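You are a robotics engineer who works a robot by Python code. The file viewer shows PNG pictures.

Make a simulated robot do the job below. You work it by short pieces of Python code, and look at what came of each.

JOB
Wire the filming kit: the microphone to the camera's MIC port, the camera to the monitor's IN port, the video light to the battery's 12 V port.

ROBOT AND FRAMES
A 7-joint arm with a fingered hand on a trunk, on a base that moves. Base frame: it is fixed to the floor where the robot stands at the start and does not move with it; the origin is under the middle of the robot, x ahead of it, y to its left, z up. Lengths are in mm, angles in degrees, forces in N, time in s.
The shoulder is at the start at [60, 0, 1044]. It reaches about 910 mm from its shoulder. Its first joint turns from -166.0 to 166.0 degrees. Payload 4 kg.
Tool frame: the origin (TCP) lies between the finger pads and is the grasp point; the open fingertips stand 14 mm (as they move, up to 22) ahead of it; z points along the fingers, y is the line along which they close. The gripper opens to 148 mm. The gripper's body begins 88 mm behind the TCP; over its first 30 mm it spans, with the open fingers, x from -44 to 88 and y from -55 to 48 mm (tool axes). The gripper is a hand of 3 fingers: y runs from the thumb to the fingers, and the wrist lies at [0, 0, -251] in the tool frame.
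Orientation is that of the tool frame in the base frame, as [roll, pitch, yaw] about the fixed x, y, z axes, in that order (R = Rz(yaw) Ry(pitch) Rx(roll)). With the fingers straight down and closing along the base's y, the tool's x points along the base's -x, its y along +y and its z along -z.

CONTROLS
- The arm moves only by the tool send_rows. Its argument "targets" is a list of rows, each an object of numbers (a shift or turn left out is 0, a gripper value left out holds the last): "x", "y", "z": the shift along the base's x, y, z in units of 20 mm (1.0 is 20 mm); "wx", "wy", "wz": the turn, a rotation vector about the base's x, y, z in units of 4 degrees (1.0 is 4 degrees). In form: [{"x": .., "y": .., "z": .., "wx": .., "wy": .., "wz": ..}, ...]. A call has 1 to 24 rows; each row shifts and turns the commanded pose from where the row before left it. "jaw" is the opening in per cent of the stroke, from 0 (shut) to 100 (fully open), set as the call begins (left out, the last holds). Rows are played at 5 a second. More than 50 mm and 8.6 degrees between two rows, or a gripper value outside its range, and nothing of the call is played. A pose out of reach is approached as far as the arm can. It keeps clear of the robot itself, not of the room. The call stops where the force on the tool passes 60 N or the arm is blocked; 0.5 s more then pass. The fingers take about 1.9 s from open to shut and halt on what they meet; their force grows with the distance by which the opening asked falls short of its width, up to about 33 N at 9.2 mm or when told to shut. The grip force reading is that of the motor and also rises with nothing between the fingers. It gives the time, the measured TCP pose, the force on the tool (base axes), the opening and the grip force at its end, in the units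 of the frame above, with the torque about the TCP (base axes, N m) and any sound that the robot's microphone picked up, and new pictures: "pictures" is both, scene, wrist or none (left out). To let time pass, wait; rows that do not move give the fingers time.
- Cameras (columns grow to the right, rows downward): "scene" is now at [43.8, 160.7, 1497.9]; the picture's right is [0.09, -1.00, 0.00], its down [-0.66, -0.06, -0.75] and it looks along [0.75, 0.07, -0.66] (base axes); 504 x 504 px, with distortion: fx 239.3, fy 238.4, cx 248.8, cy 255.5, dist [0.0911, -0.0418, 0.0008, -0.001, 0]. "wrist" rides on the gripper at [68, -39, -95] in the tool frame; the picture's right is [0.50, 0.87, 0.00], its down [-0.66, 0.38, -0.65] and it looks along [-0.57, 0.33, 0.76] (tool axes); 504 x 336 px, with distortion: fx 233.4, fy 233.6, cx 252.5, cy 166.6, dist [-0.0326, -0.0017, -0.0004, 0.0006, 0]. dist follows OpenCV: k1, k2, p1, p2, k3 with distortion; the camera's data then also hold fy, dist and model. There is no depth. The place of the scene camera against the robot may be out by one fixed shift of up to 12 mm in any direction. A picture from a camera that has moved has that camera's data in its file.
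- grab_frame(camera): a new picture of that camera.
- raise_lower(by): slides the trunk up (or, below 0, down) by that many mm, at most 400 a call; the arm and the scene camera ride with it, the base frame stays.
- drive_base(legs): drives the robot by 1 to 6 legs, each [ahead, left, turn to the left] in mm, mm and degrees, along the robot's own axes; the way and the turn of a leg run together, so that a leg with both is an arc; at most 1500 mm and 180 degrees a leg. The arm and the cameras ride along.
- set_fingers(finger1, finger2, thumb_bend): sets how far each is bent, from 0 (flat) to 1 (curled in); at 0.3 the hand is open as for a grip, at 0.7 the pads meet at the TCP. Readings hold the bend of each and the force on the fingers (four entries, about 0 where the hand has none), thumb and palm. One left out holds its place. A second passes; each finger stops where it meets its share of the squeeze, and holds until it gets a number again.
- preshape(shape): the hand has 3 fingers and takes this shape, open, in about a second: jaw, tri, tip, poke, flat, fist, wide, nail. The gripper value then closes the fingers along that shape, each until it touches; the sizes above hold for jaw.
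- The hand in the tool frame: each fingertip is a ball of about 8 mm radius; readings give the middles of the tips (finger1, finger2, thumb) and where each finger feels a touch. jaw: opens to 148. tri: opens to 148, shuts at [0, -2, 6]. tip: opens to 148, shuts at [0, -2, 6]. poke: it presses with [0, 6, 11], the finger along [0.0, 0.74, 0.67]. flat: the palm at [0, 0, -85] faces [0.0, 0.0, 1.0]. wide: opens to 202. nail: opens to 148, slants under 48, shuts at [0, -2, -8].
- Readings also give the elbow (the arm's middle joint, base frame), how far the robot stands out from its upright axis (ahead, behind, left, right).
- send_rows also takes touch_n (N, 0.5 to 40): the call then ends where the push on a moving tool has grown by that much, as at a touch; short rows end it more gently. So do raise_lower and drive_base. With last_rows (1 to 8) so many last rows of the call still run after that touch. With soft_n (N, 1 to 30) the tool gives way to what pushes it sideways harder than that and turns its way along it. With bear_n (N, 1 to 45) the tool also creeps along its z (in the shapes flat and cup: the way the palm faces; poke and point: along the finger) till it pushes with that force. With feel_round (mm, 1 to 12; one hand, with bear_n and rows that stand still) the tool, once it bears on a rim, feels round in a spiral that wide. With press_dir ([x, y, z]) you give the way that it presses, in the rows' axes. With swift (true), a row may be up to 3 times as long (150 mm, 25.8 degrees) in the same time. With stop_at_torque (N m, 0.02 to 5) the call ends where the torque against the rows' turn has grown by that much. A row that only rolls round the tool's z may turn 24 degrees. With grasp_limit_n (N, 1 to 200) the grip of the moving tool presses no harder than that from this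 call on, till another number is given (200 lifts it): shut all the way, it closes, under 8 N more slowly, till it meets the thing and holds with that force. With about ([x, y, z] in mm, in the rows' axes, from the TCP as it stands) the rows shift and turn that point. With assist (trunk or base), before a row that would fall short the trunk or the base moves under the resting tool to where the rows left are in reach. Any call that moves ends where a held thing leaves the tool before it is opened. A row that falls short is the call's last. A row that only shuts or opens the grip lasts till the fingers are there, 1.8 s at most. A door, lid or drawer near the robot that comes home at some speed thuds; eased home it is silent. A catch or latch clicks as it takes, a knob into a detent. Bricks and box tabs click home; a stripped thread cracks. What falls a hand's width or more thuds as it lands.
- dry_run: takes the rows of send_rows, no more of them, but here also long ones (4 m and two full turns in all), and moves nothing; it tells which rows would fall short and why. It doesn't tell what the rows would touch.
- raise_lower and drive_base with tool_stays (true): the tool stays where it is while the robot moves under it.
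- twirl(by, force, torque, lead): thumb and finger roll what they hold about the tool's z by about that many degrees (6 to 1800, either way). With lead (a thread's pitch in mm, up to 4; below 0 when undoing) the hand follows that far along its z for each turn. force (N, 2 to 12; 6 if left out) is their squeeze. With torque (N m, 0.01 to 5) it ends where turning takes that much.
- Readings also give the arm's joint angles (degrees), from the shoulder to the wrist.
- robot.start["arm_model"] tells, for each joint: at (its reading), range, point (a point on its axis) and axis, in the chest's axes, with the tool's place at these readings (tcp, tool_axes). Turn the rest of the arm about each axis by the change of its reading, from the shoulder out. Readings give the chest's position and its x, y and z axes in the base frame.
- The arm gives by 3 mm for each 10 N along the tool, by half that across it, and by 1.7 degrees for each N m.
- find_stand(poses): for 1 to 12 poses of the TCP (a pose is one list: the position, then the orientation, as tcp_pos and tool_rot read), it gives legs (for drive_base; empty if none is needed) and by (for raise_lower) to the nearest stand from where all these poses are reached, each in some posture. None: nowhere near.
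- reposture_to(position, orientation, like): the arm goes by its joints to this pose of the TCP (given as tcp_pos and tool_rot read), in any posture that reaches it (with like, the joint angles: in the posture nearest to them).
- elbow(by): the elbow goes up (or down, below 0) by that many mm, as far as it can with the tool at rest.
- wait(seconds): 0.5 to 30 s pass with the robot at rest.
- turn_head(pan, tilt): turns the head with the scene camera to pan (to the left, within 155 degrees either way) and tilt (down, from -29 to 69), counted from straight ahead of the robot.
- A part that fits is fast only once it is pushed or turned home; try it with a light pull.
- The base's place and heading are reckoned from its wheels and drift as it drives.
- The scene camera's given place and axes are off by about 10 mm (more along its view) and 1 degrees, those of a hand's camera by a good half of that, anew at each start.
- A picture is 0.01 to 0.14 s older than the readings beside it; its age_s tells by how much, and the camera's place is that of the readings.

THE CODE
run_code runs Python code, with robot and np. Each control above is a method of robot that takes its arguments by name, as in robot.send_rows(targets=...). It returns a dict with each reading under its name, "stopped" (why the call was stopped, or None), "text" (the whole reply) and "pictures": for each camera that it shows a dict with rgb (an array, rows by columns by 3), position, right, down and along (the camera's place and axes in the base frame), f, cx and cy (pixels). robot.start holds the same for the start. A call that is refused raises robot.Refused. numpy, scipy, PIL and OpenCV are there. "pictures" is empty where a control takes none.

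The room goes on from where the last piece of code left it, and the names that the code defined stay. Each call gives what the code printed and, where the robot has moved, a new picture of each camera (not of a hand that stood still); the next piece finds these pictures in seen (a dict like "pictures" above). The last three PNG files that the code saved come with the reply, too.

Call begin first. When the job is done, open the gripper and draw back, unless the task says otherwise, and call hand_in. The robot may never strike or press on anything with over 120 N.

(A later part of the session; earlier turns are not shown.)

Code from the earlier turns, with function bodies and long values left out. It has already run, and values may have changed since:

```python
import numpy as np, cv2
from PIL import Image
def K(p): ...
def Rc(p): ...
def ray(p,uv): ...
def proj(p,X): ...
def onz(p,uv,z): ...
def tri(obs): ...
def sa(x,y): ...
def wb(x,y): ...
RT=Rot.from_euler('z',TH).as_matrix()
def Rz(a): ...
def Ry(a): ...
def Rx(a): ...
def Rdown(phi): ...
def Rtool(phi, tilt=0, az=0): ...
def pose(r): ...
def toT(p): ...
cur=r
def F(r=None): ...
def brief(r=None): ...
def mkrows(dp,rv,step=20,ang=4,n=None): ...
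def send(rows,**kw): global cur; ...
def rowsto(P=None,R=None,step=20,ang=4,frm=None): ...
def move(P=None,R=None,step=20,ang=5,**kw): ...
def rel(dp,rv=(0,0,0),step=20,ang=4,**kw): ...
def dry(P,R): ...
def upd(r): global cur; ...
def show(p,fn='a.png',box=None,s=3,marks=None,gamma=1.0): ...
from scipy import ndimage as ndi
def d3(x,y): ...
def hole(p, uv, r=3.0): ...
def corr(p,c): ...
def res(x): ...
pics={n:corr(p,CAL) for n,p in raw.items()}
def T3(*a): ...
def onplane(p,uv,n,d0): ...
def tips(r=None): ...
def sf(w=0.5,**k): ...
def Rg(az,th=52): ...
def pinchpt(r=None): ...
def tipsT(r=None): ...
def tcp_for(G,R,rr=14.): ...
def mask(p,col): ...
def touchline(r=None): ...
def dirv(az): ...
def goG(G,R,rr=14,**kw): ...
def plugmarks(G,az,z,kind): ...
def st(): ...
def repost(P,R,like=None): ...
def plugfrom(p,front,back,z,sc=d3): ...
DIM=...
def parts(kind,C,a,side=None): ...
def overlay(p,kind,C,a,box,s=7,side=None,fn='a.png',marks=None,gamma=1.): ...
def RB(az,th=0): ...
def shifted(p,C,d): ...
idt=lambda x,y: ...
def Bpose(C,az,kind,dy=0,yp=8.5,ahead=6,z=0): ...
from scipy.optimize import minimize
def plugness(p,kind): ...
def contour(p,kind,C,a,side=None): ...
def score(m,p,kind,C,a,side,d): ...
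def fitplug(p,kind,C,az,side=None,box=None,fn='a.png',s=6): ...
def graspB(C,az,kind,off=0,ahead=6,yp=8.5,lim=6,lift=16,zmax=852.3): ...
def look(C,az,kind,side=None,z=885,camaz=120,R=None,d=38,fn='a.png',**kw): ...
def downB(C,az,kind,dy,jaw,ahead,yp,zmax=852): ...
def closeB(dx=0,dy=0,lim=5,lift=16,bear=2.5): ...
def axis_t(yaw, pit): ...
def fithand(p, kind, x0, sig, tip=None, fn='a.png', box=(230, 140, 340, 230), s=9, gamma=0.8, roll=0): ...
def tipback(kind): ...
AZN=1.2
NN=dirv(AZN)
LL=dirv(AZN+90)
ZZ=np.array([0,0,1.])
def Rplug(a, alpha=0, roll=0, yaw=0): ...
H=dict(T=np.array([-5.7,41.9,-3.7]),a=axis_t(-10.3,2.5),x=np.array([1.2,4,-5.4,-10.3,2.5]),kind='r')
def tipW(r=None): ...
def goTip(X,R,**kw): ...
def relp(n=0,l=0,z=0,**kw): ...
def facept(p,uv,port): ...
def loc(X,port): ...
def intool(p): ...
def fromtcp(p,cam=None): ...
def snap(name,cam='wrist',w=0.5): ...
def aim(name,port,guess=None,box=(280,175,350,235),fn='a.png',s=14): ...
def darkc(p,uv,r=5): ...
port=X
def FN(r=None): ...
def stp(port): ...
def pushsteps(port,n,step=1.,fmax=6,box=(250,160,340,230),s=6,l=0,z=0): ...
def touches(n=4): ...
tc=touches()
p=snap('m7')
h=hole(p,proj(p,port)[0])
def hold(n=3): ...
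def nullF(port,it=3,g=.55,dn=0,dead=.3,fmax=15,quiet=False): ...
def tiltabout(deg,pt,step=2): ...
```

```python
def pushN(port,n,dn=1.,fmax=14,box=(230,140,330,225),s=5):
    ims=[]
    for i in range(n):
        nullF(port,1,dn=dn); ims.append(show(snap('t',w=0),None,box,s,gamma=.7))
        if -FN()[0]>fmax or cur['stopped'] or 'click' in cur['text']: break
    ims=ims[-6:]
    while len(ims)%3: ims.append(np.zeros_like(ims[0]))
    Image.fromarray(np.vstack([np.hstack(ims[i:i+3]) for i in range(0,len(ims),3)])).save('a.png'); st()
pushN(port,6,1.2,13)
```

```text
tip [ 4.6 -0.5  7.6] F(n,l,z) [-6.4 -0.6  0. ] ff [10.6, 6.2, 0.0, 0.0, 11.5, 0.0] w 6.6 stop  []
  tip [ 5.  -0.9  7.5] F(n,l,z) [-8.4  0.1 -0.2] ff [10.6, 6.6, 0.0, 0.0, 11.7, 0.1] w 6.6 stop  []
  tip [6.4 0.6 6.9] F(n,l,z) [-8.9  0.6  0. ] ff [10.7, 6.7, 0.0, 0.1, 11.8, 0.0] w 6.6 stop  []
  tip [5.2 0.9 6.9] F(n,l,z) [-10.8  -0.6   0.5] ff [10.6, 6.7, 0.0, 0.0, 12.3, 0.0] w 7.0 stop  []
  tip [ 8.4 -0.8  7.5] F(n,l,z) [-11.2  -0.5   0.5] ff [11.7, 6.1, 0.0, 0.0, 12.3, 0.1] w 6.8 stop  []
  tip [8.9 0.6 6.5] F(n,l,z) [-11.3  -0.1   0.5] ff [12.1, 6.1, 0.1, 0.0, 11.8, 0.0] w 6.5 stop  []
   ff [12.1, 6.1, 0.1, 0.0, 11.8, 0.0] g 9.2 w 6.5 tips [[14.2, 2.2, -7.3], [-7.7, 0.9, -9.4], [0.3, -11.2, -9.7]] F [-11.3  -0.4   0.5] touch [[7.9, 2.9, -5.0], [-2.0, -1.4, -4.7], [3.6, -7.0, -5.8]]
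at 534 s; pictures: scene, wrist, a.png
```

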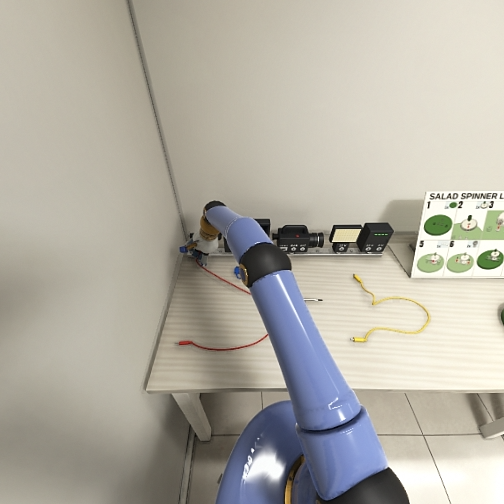

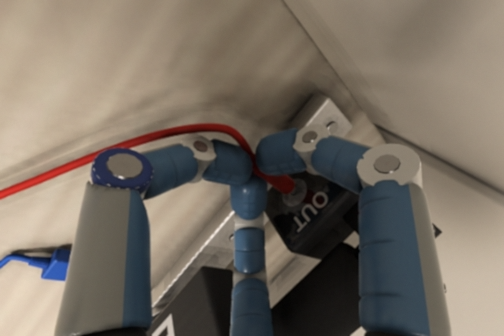

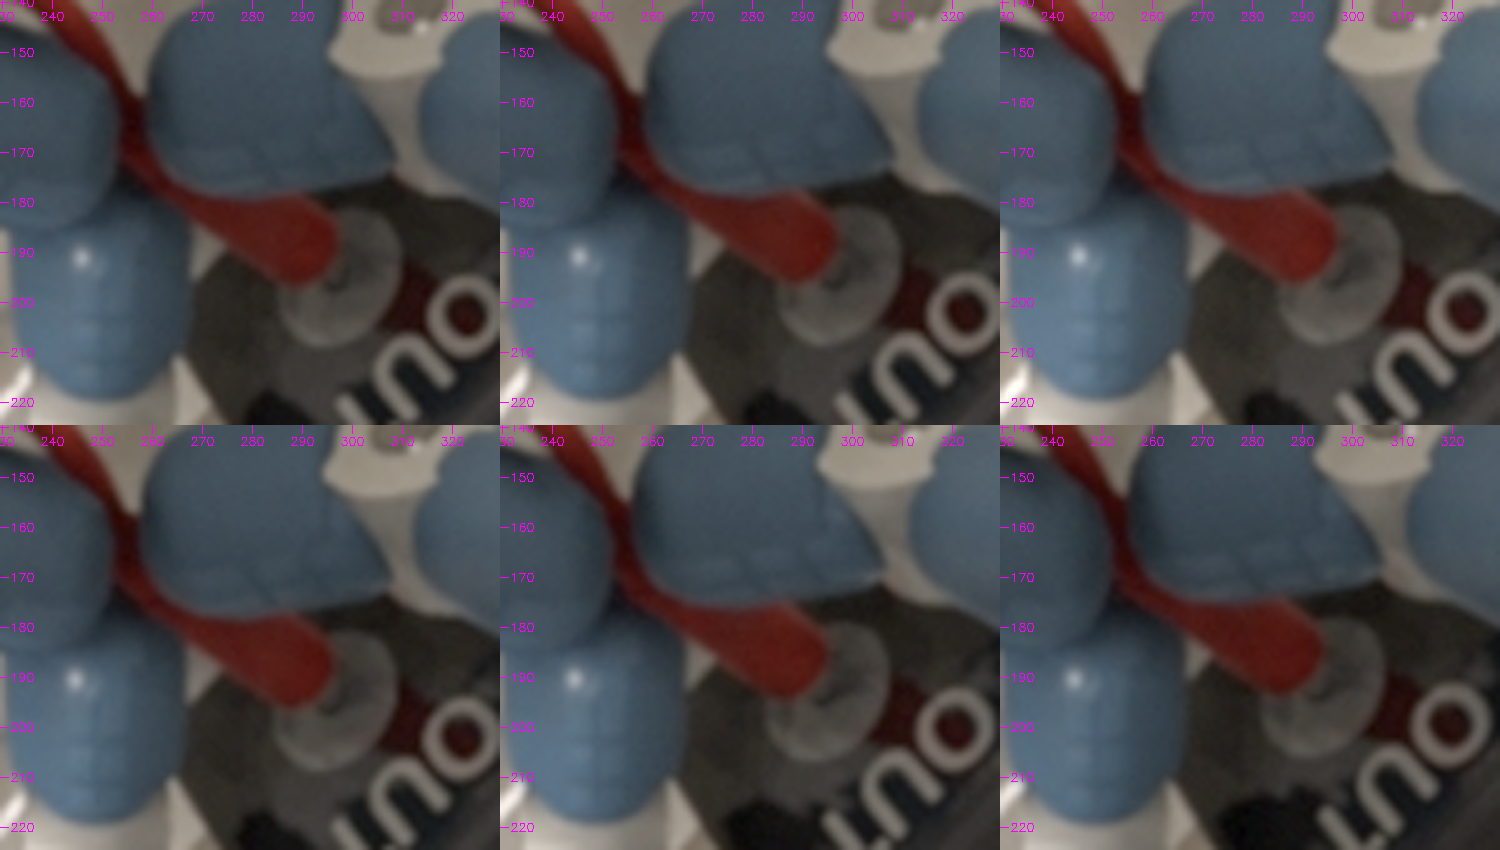

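```python
relp(-7,step=1); hold(); stp(port); nullF(port,2)
send([{}]*4,jaw=20); st()
R=pose(cur)[1]; rel(-R[:,2]*25-NN*5,step=5); brief()
ims=[show(snap('m8'),None,(200,80,380,230),5,gamma=.7)]
rel([-25,-25,5],step=8); brief()
p=snap('m9'); ims.append(show(p,None,(220,50,400,200),5,gamma=.7)); Image.fromarray(np.hstack(ims)).save('a.png')
```

```text
tip [6. 0. 6.] F(n,l,z) [ 1.  -0.5  1.6] ff [13.8, 6.1, 0.0, 0.1, 11.5, 0.0] w 4.9 stop  []
  tip [ 5.9 -1.1  8.6] F(n,l,z) [ 0.3 -0.6  0.1] ff [13.8, 6.3, 0.0, 0.0, 11.4, 0.0] w 5.0 stop  []
  tip [ 5.9 -1.1  8.7] F(n,l,z) [-0.6  0.  -0.3] ff [13.9, 6.4, 0.1, 0.0, 11.3, 0.1] w 5.0 stop  []
   ff [0.0, 0.0, 0.0, 0.1, 0.0, 0.0] g 0.2 w 29.2 tips [[20.9, 11.1, -8.6], [-20.6, 10.6, -7.6], [-0.1, -23.0, -7.9]] F [-0.3 -0.1 -0.1] touch None
t542 stop: None P [839.4 322.3 916.1] z [0.22, 0.34, -0.91] F [-0.5  0.   0.3] w 29.2 g 0.0 ff [0.1, 0.1, 0.1, 0.0, 0.1, 0.0] J [-20, 57, 5, 55, 12, 49, 2] 
t544 stop: None P [810.9 298.1 920.3] z [0.22, 0.34, -0.92] F [-0.7 -0.4  0.4] w 29.2 g 0.0 ff [0.1, 0.0, 0.0, 0.0, 0.0, 0.0] J [-17, 50, 7, 69, 13, 43, -1]
at 544 s; pictures: scene, wrist, a.png
```

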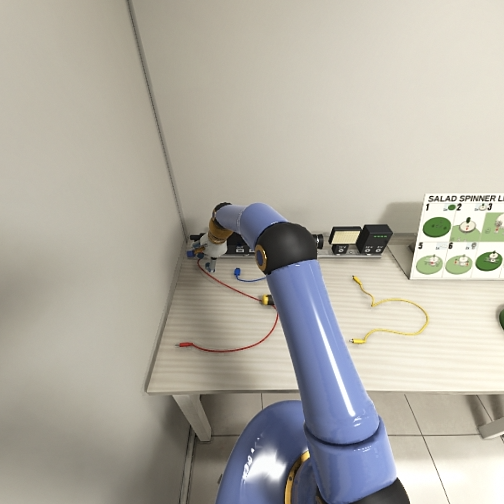

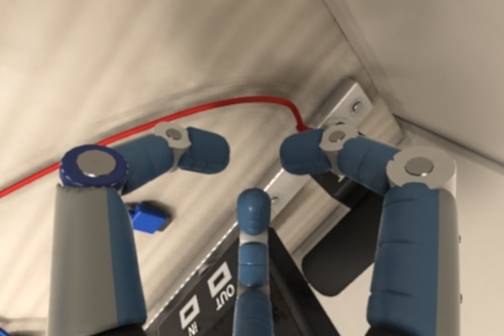

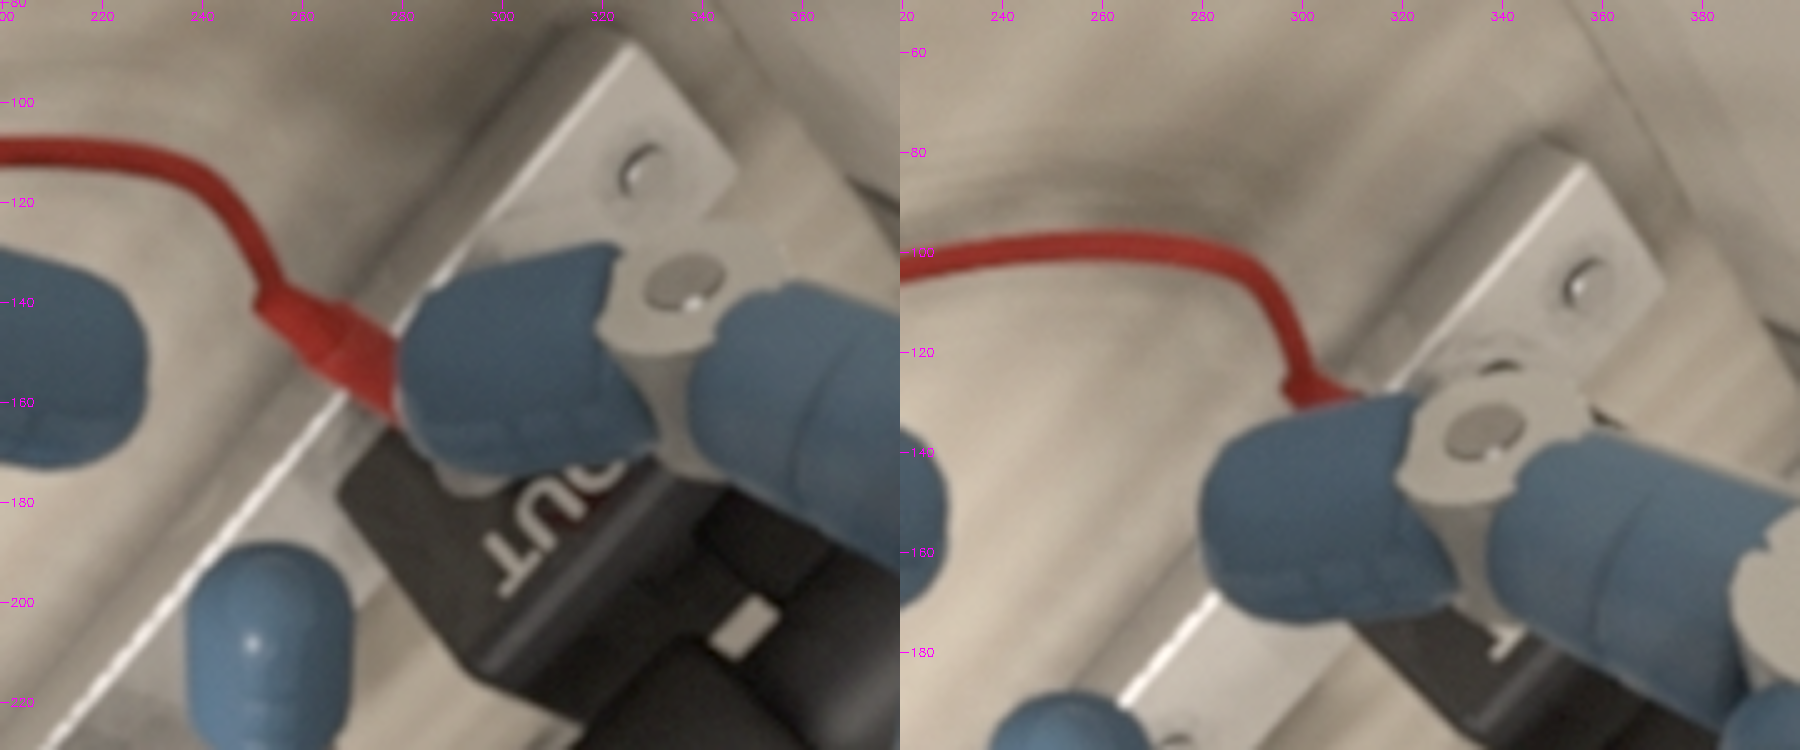

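```python
move([760,270,960],step=15)
upd(robot.preshape(shape='jaw')); send([{}]*3,jaw=28)
def Rpen(phi=-55,th=68): return Rtool(phi+AZN,th,AZN)
Rm=Rtool(20,35,0)
dry([780,290,960],Rm)
move([780,290,960],Rm,step=15,ang=6); brief()
dry([790,325,925],Rpen())
```

```text
every row is in reach
fingertips at the last pose, as now bent (base frame): [[729.0, 446.0, 971.0], [697.0, 422.0, 945.0], [693.0, 471.0, 949.0]]
t552 stop: None P [780.6 289.6 959.5] z [0.58, 0.0, -0.82] F [-0.  -0.5 -0.8] w 41.7 g 0.0 ff [0.1, 0.0, 0.0, 0.1, 0.0, 0.1] J [-64, 45, -45, 90, 22, 25, 89] 
every row is in reach
fingertips at the last pose, as now bent (base frame): [[718.0, 456.0, 926.0], [698.0, 494.0, 900.0], [715.0, 502.0, 946.0]]
at 552 s; pictures: scene, wrist
```

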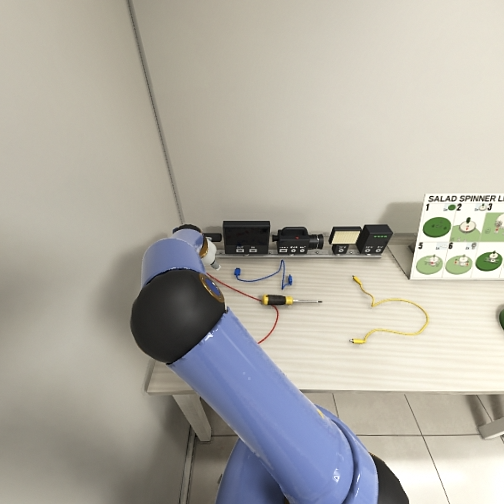

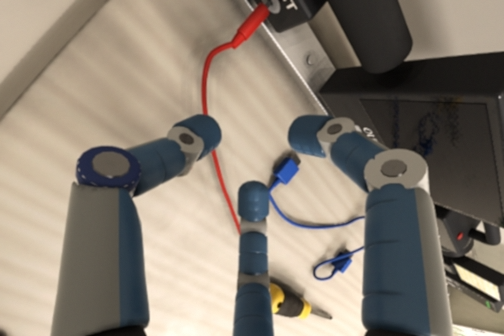

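```python
def elb(): return RT.T@np.array(cur['elbow'])
print(elb())
def movesafe(P,R,step=12,ang=5,chunk=3,vmax=315):
    rows=rowsto(P,R,step,ang)
    for i in range(0,len(rows),chunk):
        send(rows[i:i+chunk]); e=elb()
        if cur['stopped'] or e[1]>vmax or 'short' in cur['text']: print('halt; elbow',e); brief(); return False
    print('elbow',elb()); brief(); return True
if elb()[1]<300: movesafe([790,325,925],Rpen())
```

```text
[ 351.6  222.5 1305.1]
elbow [ 354.9  245.  1268.6]
t558 stop: None P [788.7 326.1 926.5] z [0.93, 0.02, -0.37] F [-0.6  0.1 -0.3] w 41.7 g 0.0 ff [0.0, 0.1, 0.1, 0.0, 0.0, 0.0] J [-63, 52, -26, 102, 59, -35, 132]
at 558 s; pictures: scene, wrist
```

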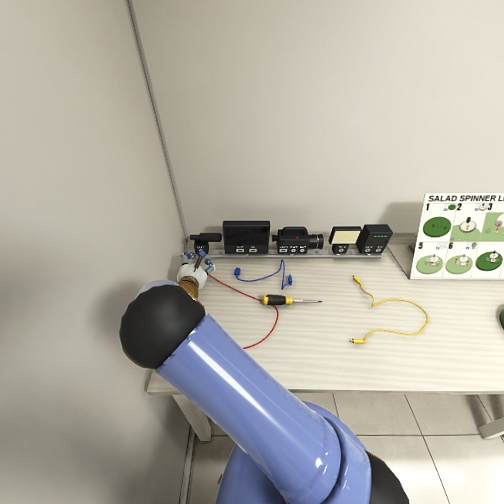

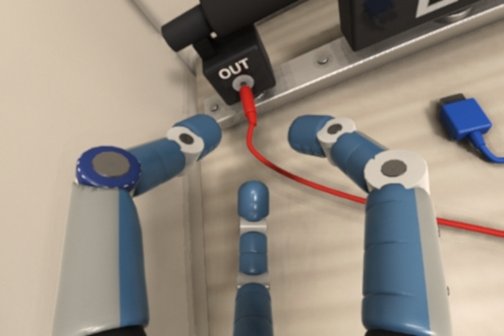

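```python
movesafe([820,333,915],Rpen(),step=8)
p=snap('m10'); 
def fitin(p,kind,port,gap0=5,fn='a.png',s=12,side=None,tilt=True,hw=(40,45)):
    # plug in a socket: gap between shoulder and port, lateral place, small tilt
    m=plugness(p,kind); L=DIM[kind]['L']; x=np.array([gap0,0,0,0,0.])
    def CA(x):
        a=NN+LL*np.radians(x[3])+ZZ*np.radians(x[4]); a/=np.linalg.norm(a); return port+LL*x[1]+ZZ*x[2]-a*(x[0]+L/2),a
    def cost(x,mm,dd):
        C,a=CA(x); return -score(mm,p,kind,C,a,side,dd)+np.sum((x[1:]/np.array([.5,.3,3,3]))**2)
    for dd,sg in [(3,2),(1.3,.7)]:
        x=minimize(cost,x,args=(cv2.GaussianBlur(m,(0,0),sg),dd),method='Nelder-Mead',options=dict(initial_simplex=np.vstack([x,x+np.diag([2,.5,.5,2,2])]),xatol=.03,fatol=.01,maxfev=600)).x
    C,a=CA(x); print('gap,l,z,yaw,pitch',x); c=proj(p,C+a*8)[0].astype(int)
    box=(max(0,c[0]-hw[0]),max(0,c[1]-hw[1]),min(504,c[0]+hw[0]),min(336,c[1]+hw[1]))
    overlay(p,kind,C,a,box,s,side,fn,marks=proj(p,port),gamma=.7); return x
def ringfit(p,port,rad=10.0,rect=None):
    # place of the port's bright ring, from its outer edge
    g=cv2.GaussianBlur(p['rgb'].astype(np.float32).mean(2),(0,0),.6); f=lambda X:ndi.map_coordinates(g,[X[:,1],X[:,0]],order=1,mode='nearest')
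    t=np.linspace(0,2*np.pi,72,endpoint=False); E=np.outer(np.cos(t),LL)+np.outer(np.sin(t),ZZ)
    def cost(x):
        c=port+LL*x[0]+ZZ*x[1]; a=f(proj(p,c+E*(x[2]-.7))); b=f(proj(p,c+E*(x[2]+.7))); return -np.mean(np.clip((a-b)/(a+b+10),0,.3))
    best=min((minimize(cost,[i,j,rad],method='Nelder-Mead',options=dict(initial_simplex=np.array([i,j,rad])+np.vstack([np.zeros(3),np.diag([.8,.8,.3])]),xatol=.02,fatol=1e-4)) for i in(-1.5,0,1.5) for j in(-1.5,0,1.5)),key=lambda r:r.fun)
    x=best.x; X=port+LL*x[0]+ZZ*x[1]; print('ring',X,'r %.2f q %.2f'%(x[2],-best.fun)); return X
for n in ['m3','m4']: ringfit(pics[n],port,8.5)
X=ringfit(p,port,8.5); fitin(p,'r',X)
```

```text
elbow [ 377.6  250.3 1245.6]
t560 stop: None P [819.  330.5 914.3] z [0.93, 0.02, -0.38] F [-0.3  0.1  0. ] w 41.7 g 0.1 ff [0.0, 0.0, 0.1, 0.0, 0.1, 0.1] J [-60, 56, -26, 95, 61, -32, 129] 
ring [881.3 333.5 898.6] r 8.92 q 0.29
ring [881.3 333.1 898.4] r 8.90 q 0.24
ring [881.3 333.6 899.7] r 9.34 q 0.25
gap,l,z,yaw,pitch [ 7.7 -0.2  0.1  2.1  1.4]
at 561 s; pictures: scene, wrist, a.png
```

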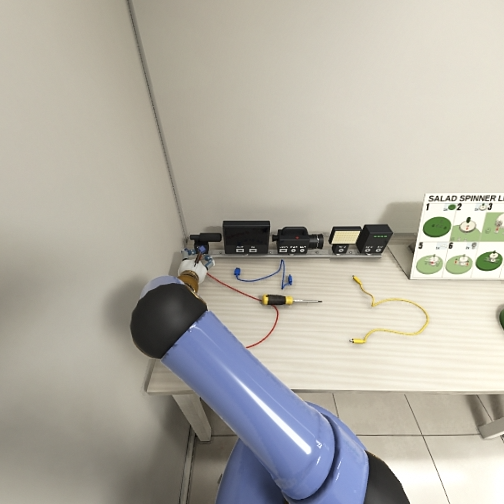

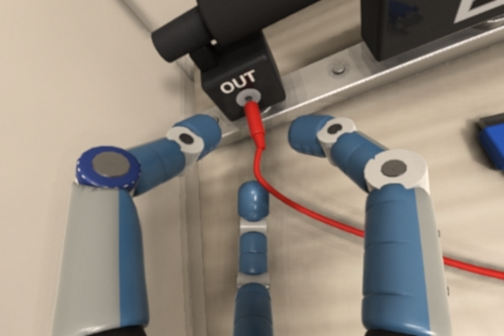

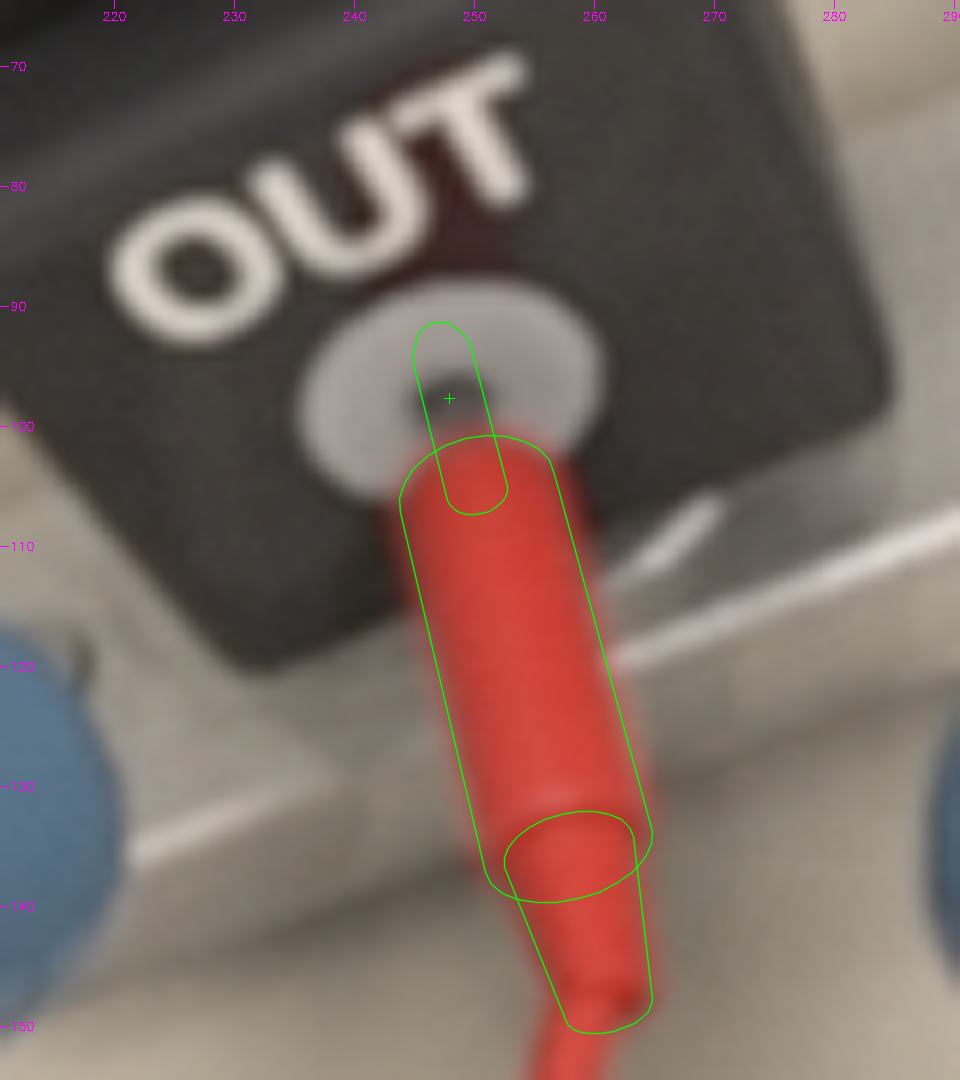

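```python
names='pose cur upd brief st F FN stp rel relp move movesafe elb send mkrows rowsto dry repost hold Rtool RB Rpen Rplug dirv snap show proj onz onplane tri d3 idt intool plugfrom overlay fitplug look Bpose downB closeB graspB fithand axis_t tipW goTip aim hole darkc facept loc pushsteps nullF pushN tiltabout touches ringfit fitin sf'.split()
p=snap('now'); brief(); st(); print(cur['text'])
show(p,'b.png',None,2,gamma=.8)
X2=ringfit(p,port,9.0); x=fitin(p,'r',X2,7.7)
P,R=pose(cur); print(R); print('tips world',[P+R@np.array(t) for t in cur['fingertips']])
show(snap('sc','scene',0),'c.png',None,2)
```

```text
t561 stop: None P [820.  331.8 913. ] z [0.93, 0.02, -0.38] F [0.2 0.1 0.4] w 41.7 g 0.0 ff [0.0, 0.0, 0.1, 0.0, 0.0, 0.0] J [-60, 56, -26, 94, 61, -32, 129] 
   ff [0.0, 0.0, 0.1, 0.0, 0.0, 0.0] g 0.0 w 41.7 tips [[25.2, 15.0, 6.0], [-24.8, 14.6, 5.9], [0.3, -29.2, 6.2]] F [0.2 0.1 0.4] touch None
time: 561.1
tcp_pos: [733.1, 495.0, 913.0]
tool_rot: [-116.5, -32.2, -62.0]
ft_force: [0.1, 0.3, 0.2]
mean force: [0.21, 0.1, 0.38]
ft_torque: [-0.03, 0.01, 0.0]
width: 41.7
grip_force: 0.0
shape: jaw
bend: [0.59, 0.59, 0.59]
finger forces: [0.0, 0.0, 0.1, 0.0, 0.0, 0.0]
fingertips: [[25.2, 15.0, 6.0], [-24.8, 14.6, 5.9], [0.3, -29.2, 6.2]]
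joint angles: [-59.9, 56.1, -26.0, 94.5, 60.7, -31.6, 129.0]
elbow: [317.3, 323.3, 1245.6]
trunk travel left (down, up): [-520.0, 70.0]
robot x, y, heading: [152.1, 32.4, 11.6]
stands out: [692.0, 324.0, 380.0, 293.0]
chest position: [152.5, 32.1, 1084.5]
chest axes: [[0.978, 0.2087, -0.0001], [-0.2087, 0.978, -0.0002], [0.0, 0.0002, 1.0]]
head pan, tilt: [0.0, 45.0]
ring [881.3 333.5 899.9] r 9.16 q 0.25
gap,l,z,yaw,pitch [ 7.9 -0.2  0.1  1.9  1.4]
[[ 0.2 -0.3  0.9]
 [-0.8 -0.6  0. ]
 [ 0.5 -0.8 -0.4]]
tips world [array([827. , 302.7, 912.8]), array([815.3, 343.6, 886.5]), array([834.5, 348.6, 932.9])]
at 561 s; pictures: scene, wrist, b.png, a.png, c.png
```

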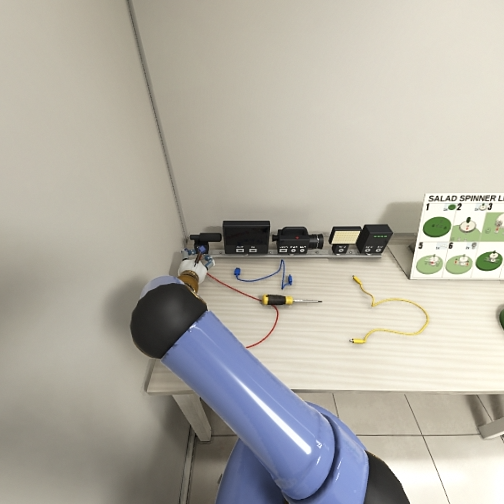

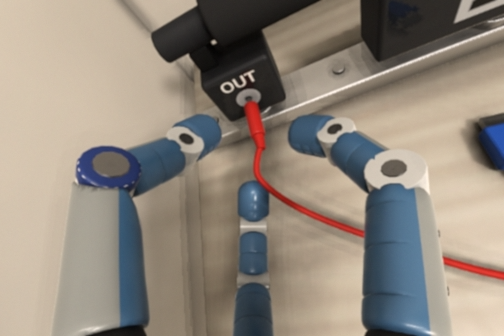

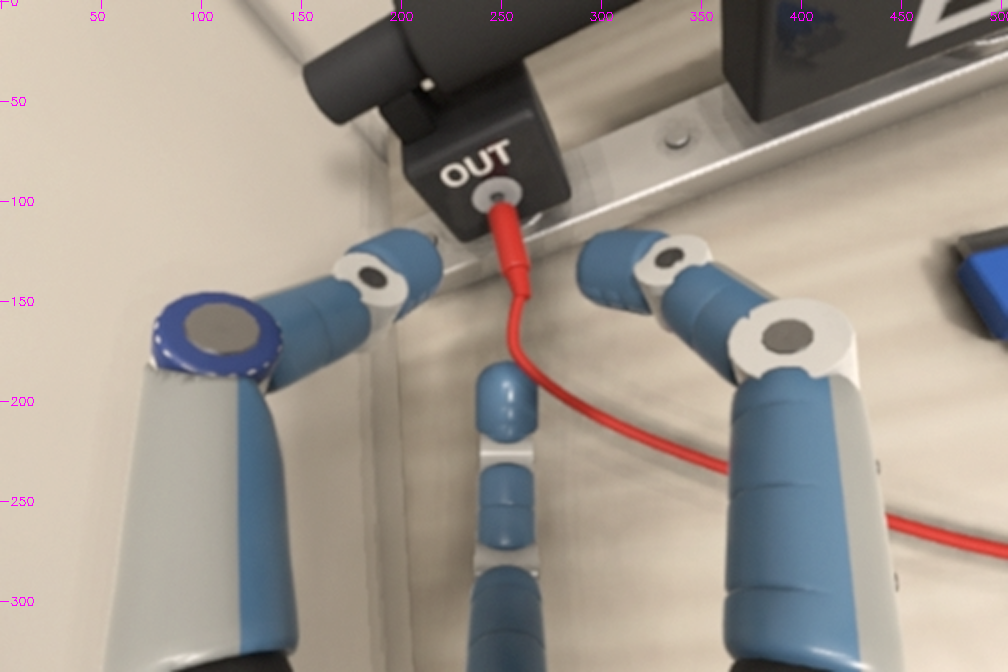

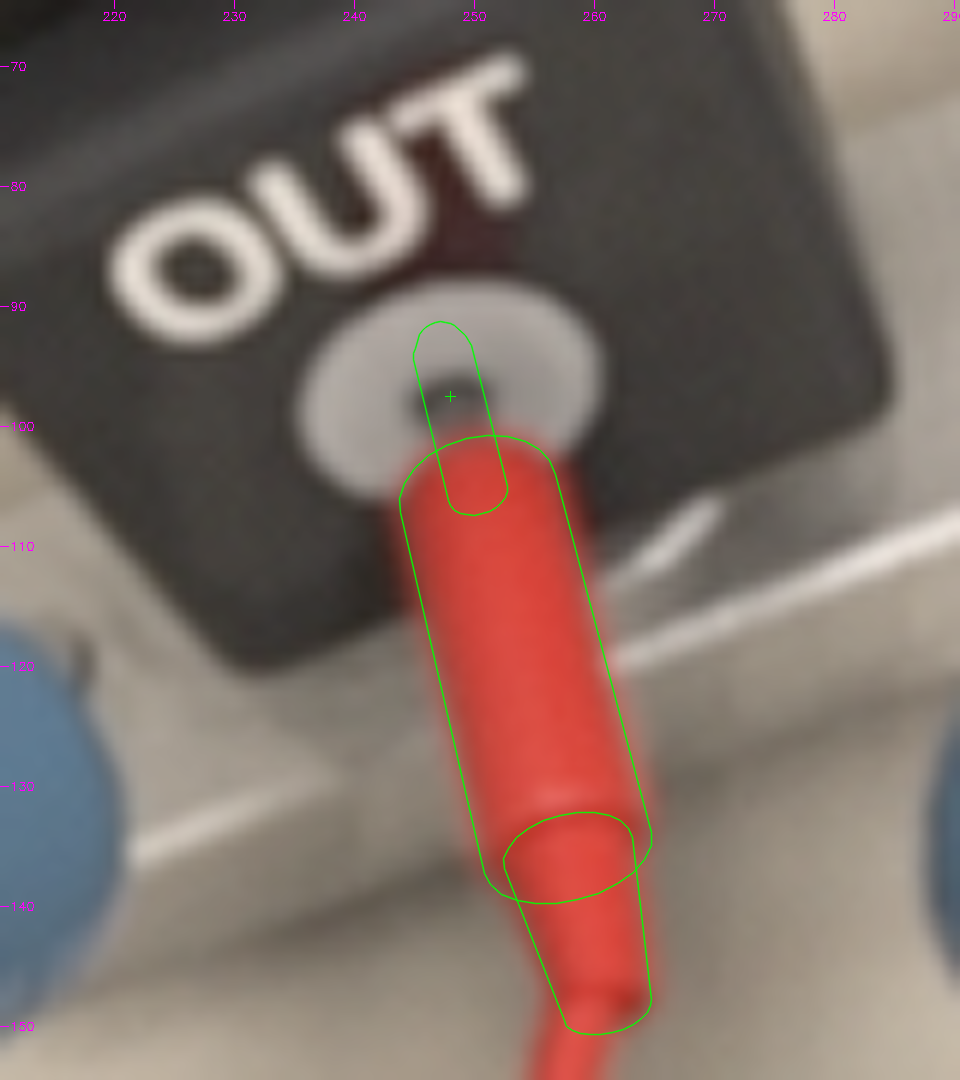

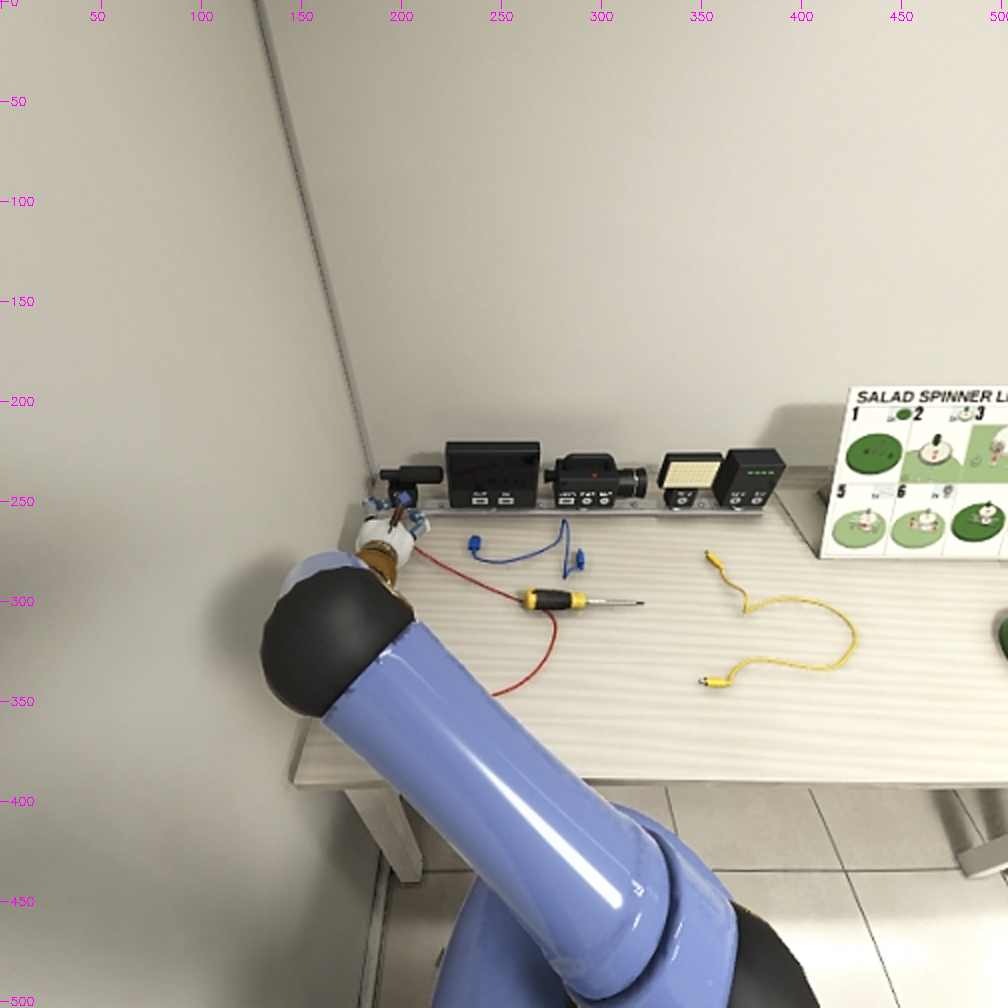

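```python
P,R=pose(cur); G=P+R@np.array([0,0,6.]); tgt=X2-NN*26
d=tgt-G; print(d)
rel(d,step=4,touch_n=1.5); brief(); st()
p=snap('pen1'); show(p,'b.png',(170,70,350,220),5,gamma=.8)
X2=ringfit(p,port,9.0); x=fitin(p,'r',X2,7.7)
P,R=pose(cur); print('G rel',loc(P+R@np.array([0,0,6.]),X2),[loc(P+R@np.array(t),X2) for t in cur['fingertips']])
```

```text
[ 29.7   1.1 -10.8]
t563 stop: None P [848.7 332.9 903.4] z [0.93, 0.02, -0.38] F [ 0.3 -0.3 -0.3] w 41.7 g 0.2 ff [0.0, 0.1, 0.0, 0.0, 0.0, 0.0] J [-57, 60, -26, 88, 62, -29, 127] 
   ff [0.0, 0.1, 0.0, 0.0, 0.0, 0.0] g 0.2 w 41.7 tips [[25.2, 15.0, 6.0], [-24.8, 14.6, 5.9], [0.3, -29.2, 6.2]] F [ 0.3 -0.3 -0.3] touch None
ring [881.3 333.8 900.3] r 9.24 q 0.25
gap,l,z,yaw,pitch [ 7.9 -0.2  0.1  2.5 -0.2]
G rel [-27.    0.    0.6] [array([-26.2, -29.2,   2.6]), array([-37. ,  11.9, -23.7]), array([-17.7,  16.6,  22.8])]
at 564 s; pictures: scene, wrist, b.png, a.png
```

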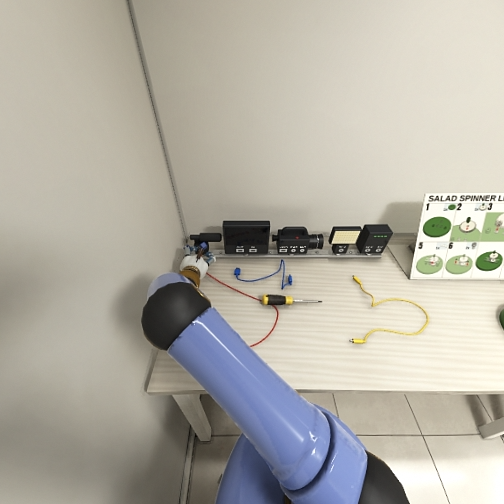

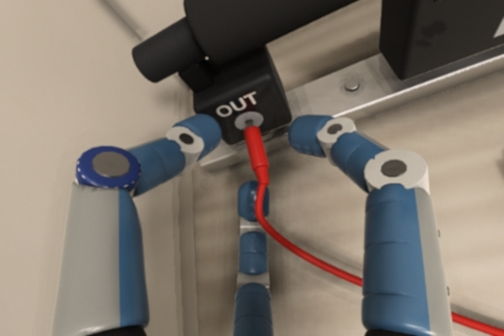

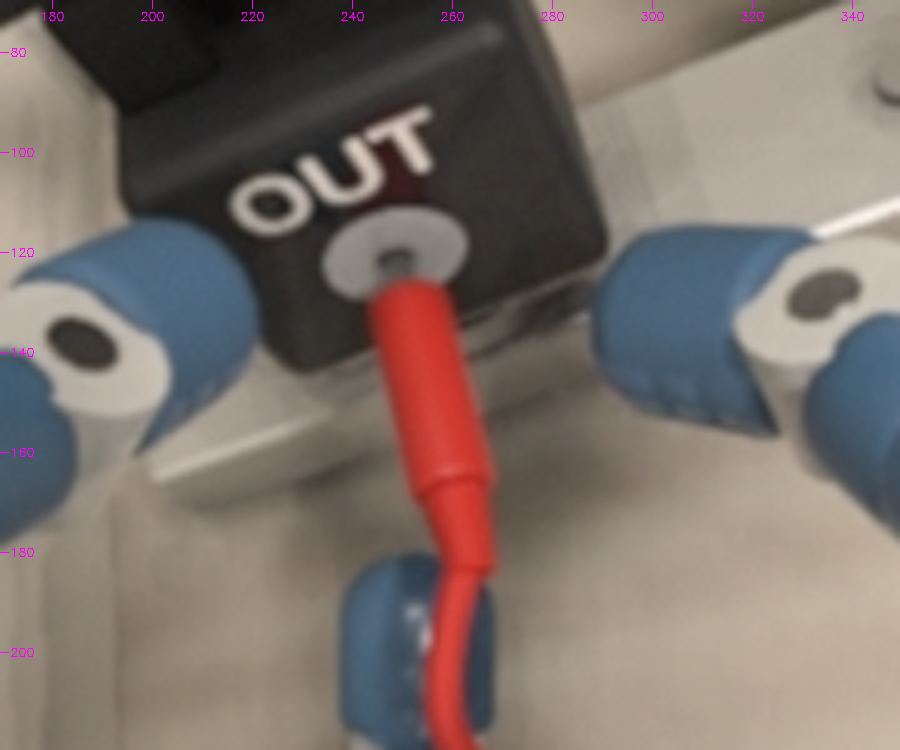

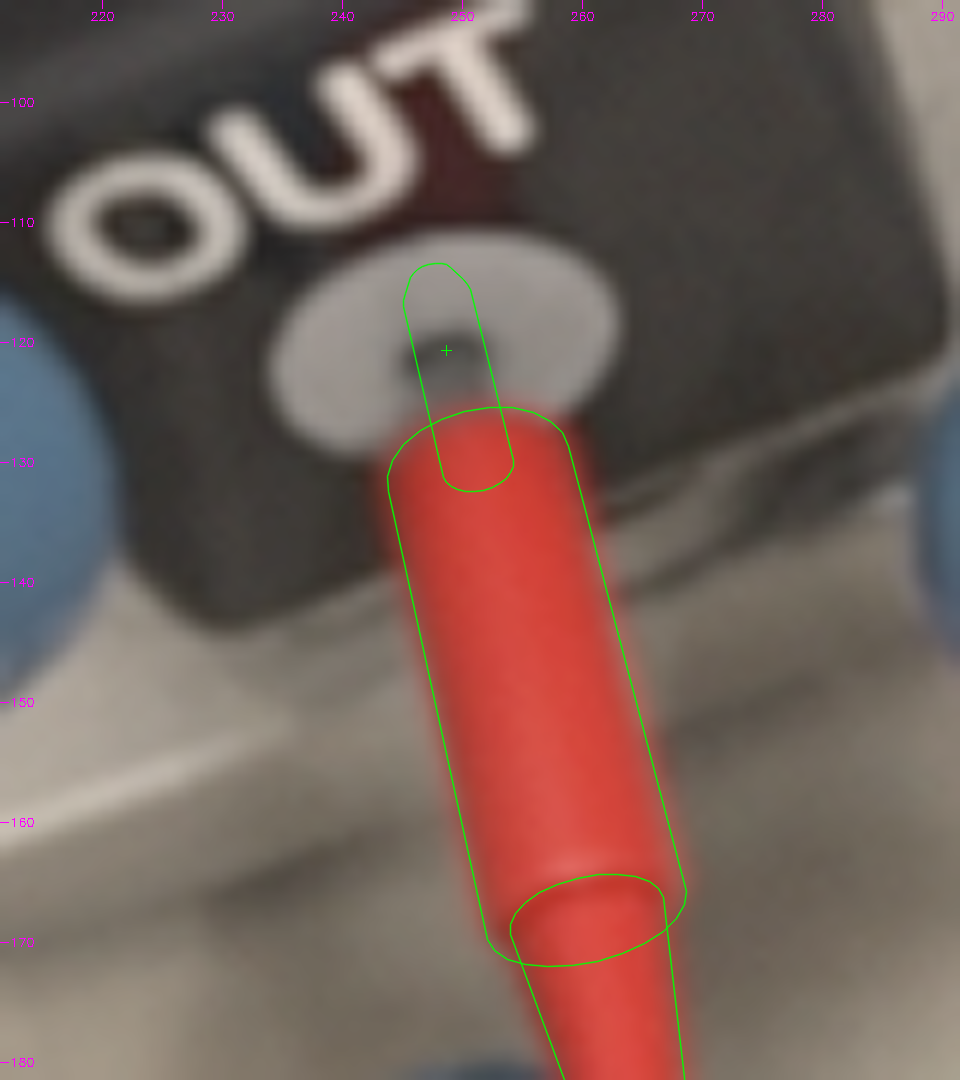

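```python
relp(n=2,l=-.5,z=-.6,step=2)
send([{}]*8,jaw=0,grasp_limit_n=7); brief(); st()
p=snap('pen2'); show(p,'b.png',(170,70,350,220),5,gamma=.8)
P,R=pose(cur); print([loc(P+R@np.array(t),X2) for t in cur['fingertips']])
```

```text
t568 stop: None P [851.7 332.9 902.5] z [0.93, 0.02, -0.38] F [ 0.2 -0.4  0.3] w 6.9 g 6.5 ff [6.8, 6.0, 0.2, 0.0, 5.1, 0.0] J [-56, 60, -26, 87, 62, -29, 127] 
   ff [6.8, 6.0, 0.2, 0.0, 5.1, 0.0] g 6.5 w 6.9 tips [[10.4, 5.0, 6.2], [-11.2, 6.5, 5.6], [0.7, -9.2, 4.4]] F [ 0.2 -0.4  0.3] touch [[4.2, 3.3, 6.2], [-5.9, 3.8, 5.2], [-0.2, -4.0, 6.5]]
[array([-23.2, -11.7,   1.6]), array([-28.8,   5.2, -10.8]), array([-22.5,   4.4,   7.9])]
at 568 s; pictures: scene, wrist, b.png
```

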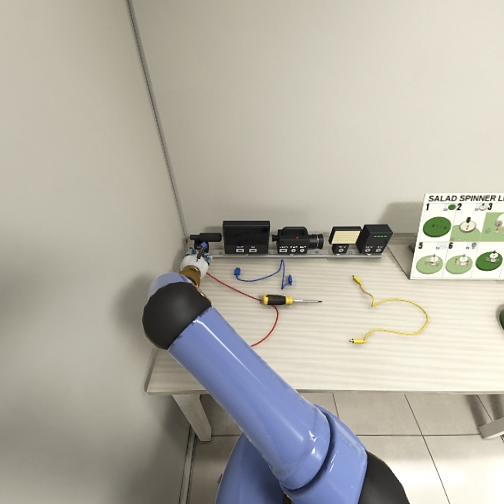

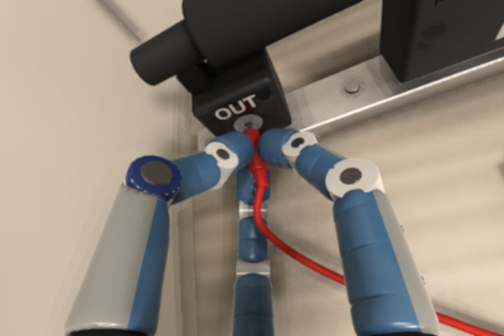

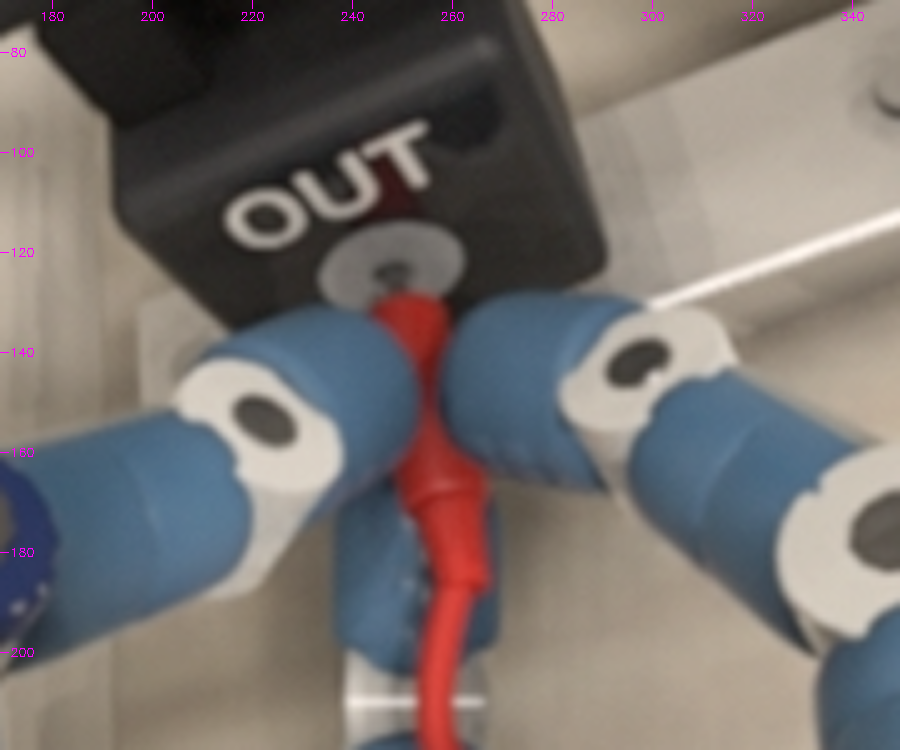

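```python
send([{}]*5,jaw=0,grasp_limit_n=16); brief(); st()
P,R=pose(cur); H['T']=np.array([0,0,6.]); 
pushN(X2,6,dn=1.3,fmax=22,box=(215,100,295,190),s=5)
```

```text
t569 stop: None P [852.4 332.8 903.1] z [0.93, 0.02, -0.37] F [ 0.6 -0.5  1.2] w 6.3 g 15.8 ff [15.1, 13.6, 0.0, 0.0, 13.5, 0.1] J [-56, 60, -26, 87, 62, -29, 127] 
   ff [15.1, 13.6, 0.0, 0.0, 13.5, 0.1] g 15.8 w 6.3 tips [[9.2, 5.0, 6.2], [-10.7, 5.0, 5.5], [0.7, -9.2, 4.4]] F [ 0.6 -0.5  1.2] touch [[4.7, 3.2, 6.1], [-6.0, 3.5, 3.7], [-0.7, -3.3, 7.1]]
  tip [-23.3  -0.8   1.7] F(n,l,z) [-1.5 -0.6  1.1] ff [15.5, 14.2, 0.0, 0.1, 13.0, 0.0] w 6.3 stop  []
  tip [-23.   -1.3   2. ] F(n,l,z) [-3.9 -0.3  1.2] ff [15.7, 14.8, 0.0, 0.0, 13.5, 0.0] w 6.2 stop  []
  tip [-22.7  -0.5   2.8] F(n,l,z) [-5.4 -0.4  0.3] ff [17.6, 16.3, 0.0, 0.0, 12.4, 0.1] w 6.2 stop  []
  tip [-22.5  -0.6   2.8] F(n,l,z) [-6.5  0.   0.5] ff [17.5, 16.5, 0.0, 0.0, 12.9, 0.1] w 5.7 stop  []
  tip [-21.   -0.1   3. ] F(n,l,z) [-7.7 -0.1  0.8] ff [18.0, 16.5, 0.1, 0.1, 12.9, 0.0] w 5.8 stop  []
  tip [-20.7  -0.1   3.3] F(n,l,z) [-8.9 -0.  -0.3] ff [18.0, 16.8, 0.0, 0.1, 11.1, 0.0] w 6.4 stop  []
   ff [18.0, 16.8, 0.0, 0.1, 11.1, 0.0] g 15.8 w 6.4 tips [[8.7, 6.4, 6.4], [-9.9, 6.4, 5.9], [-0.5, -6.6, 4.7]] F [-8.9 -0.2 -0.3] touch [[3.3, 3.6, 6.6], [-6.4, 4.9, 3.8], [0.1, -2.1, 5.9]]
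at 576 s; pictures: scene, wrist, a.png
```

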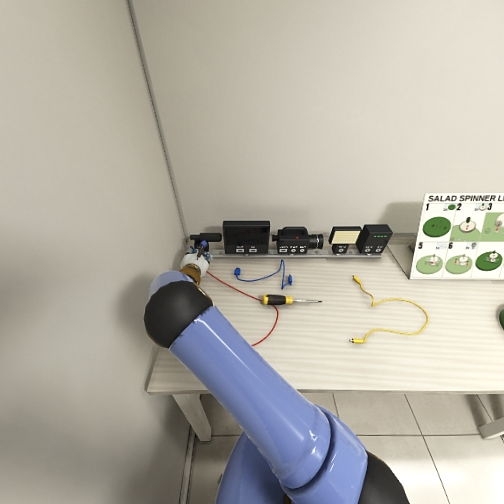

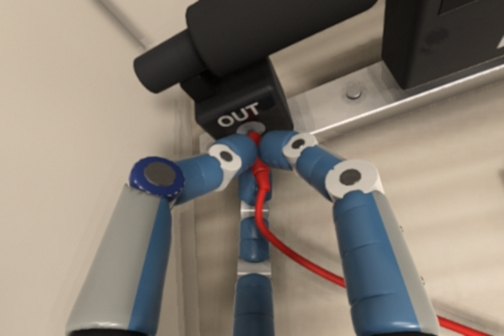

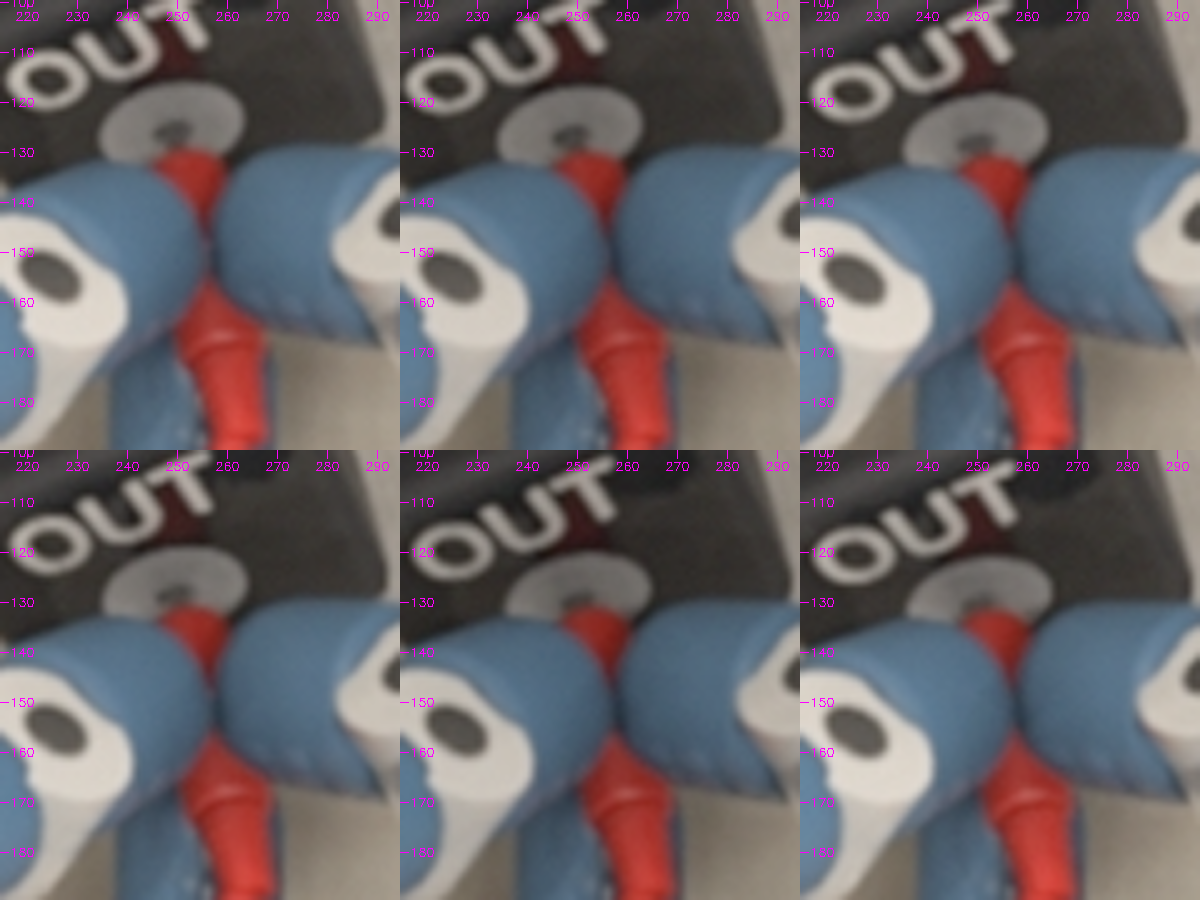

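```python
pushN(X2,6,dn=1.5,fmax=22,box=(215,100,295,190),s=5)
```

```text
tip [-19.8  -1.1   3.4] F(n,l,z) [-10.6   0.2   0.7] ff [18.6, 16.8, 0.1, 0.0, 12.1, 0.0] w 6.6 stop  []
  tip [-19.   -0.7   3.3] F(n,l,z) [-13.2   0.1  -0.1] ff [18.9, 17.3, 0.0, 0.0, 11.5, 0.0] w 6.0 stop  []
  tip [-15.9  -1.    2.8] F(n,l,z) [-9.6  0.6  0.5] ff [18.0, 16.6, 0.1, 0.0, 11.6, 0.1] w 6.3 stop  ['heard: snap']
  tip [-15.7  -1.    2.5] F(n,l,z) [-12.1   0.3  -0.3] ff [18.8, 17.6, 0.1, 0.0, 11.6, 0.0] w 6.4 stop  []
  tip [-15.3  -0.8   2.5] F(n,l,z) [-14.3  -0.2   0.2] ff [19.9, 17.7, 0.1, 0.0, 12.1, 0.0] w 6.4 stop  []
  tip [-14.4   0.3   3.7] F(n,l,z) [-17.3  -0.4   1.3] ff [19.3, 15.8, 0.0, 0.0, 15.6, 0.0] w 7.7 stop  []
   ff [19.3, 15.8, 0.0, 0.0, 15.6, 0.0] g 16.2 w 7.7 tips [[8.7, 6.6, 4.8], [-11.0, 6.3, 5.2], [-0.5, -5.9, 3.6]] F [-17.3  -0.8   1.3] touch [[4.2, 4.7, 5.2], [-7.6, 5.8, 3.7], [-0.3, -2.3, 4.9]]
at 583 s; pictures: scene, wrist, a.png
```

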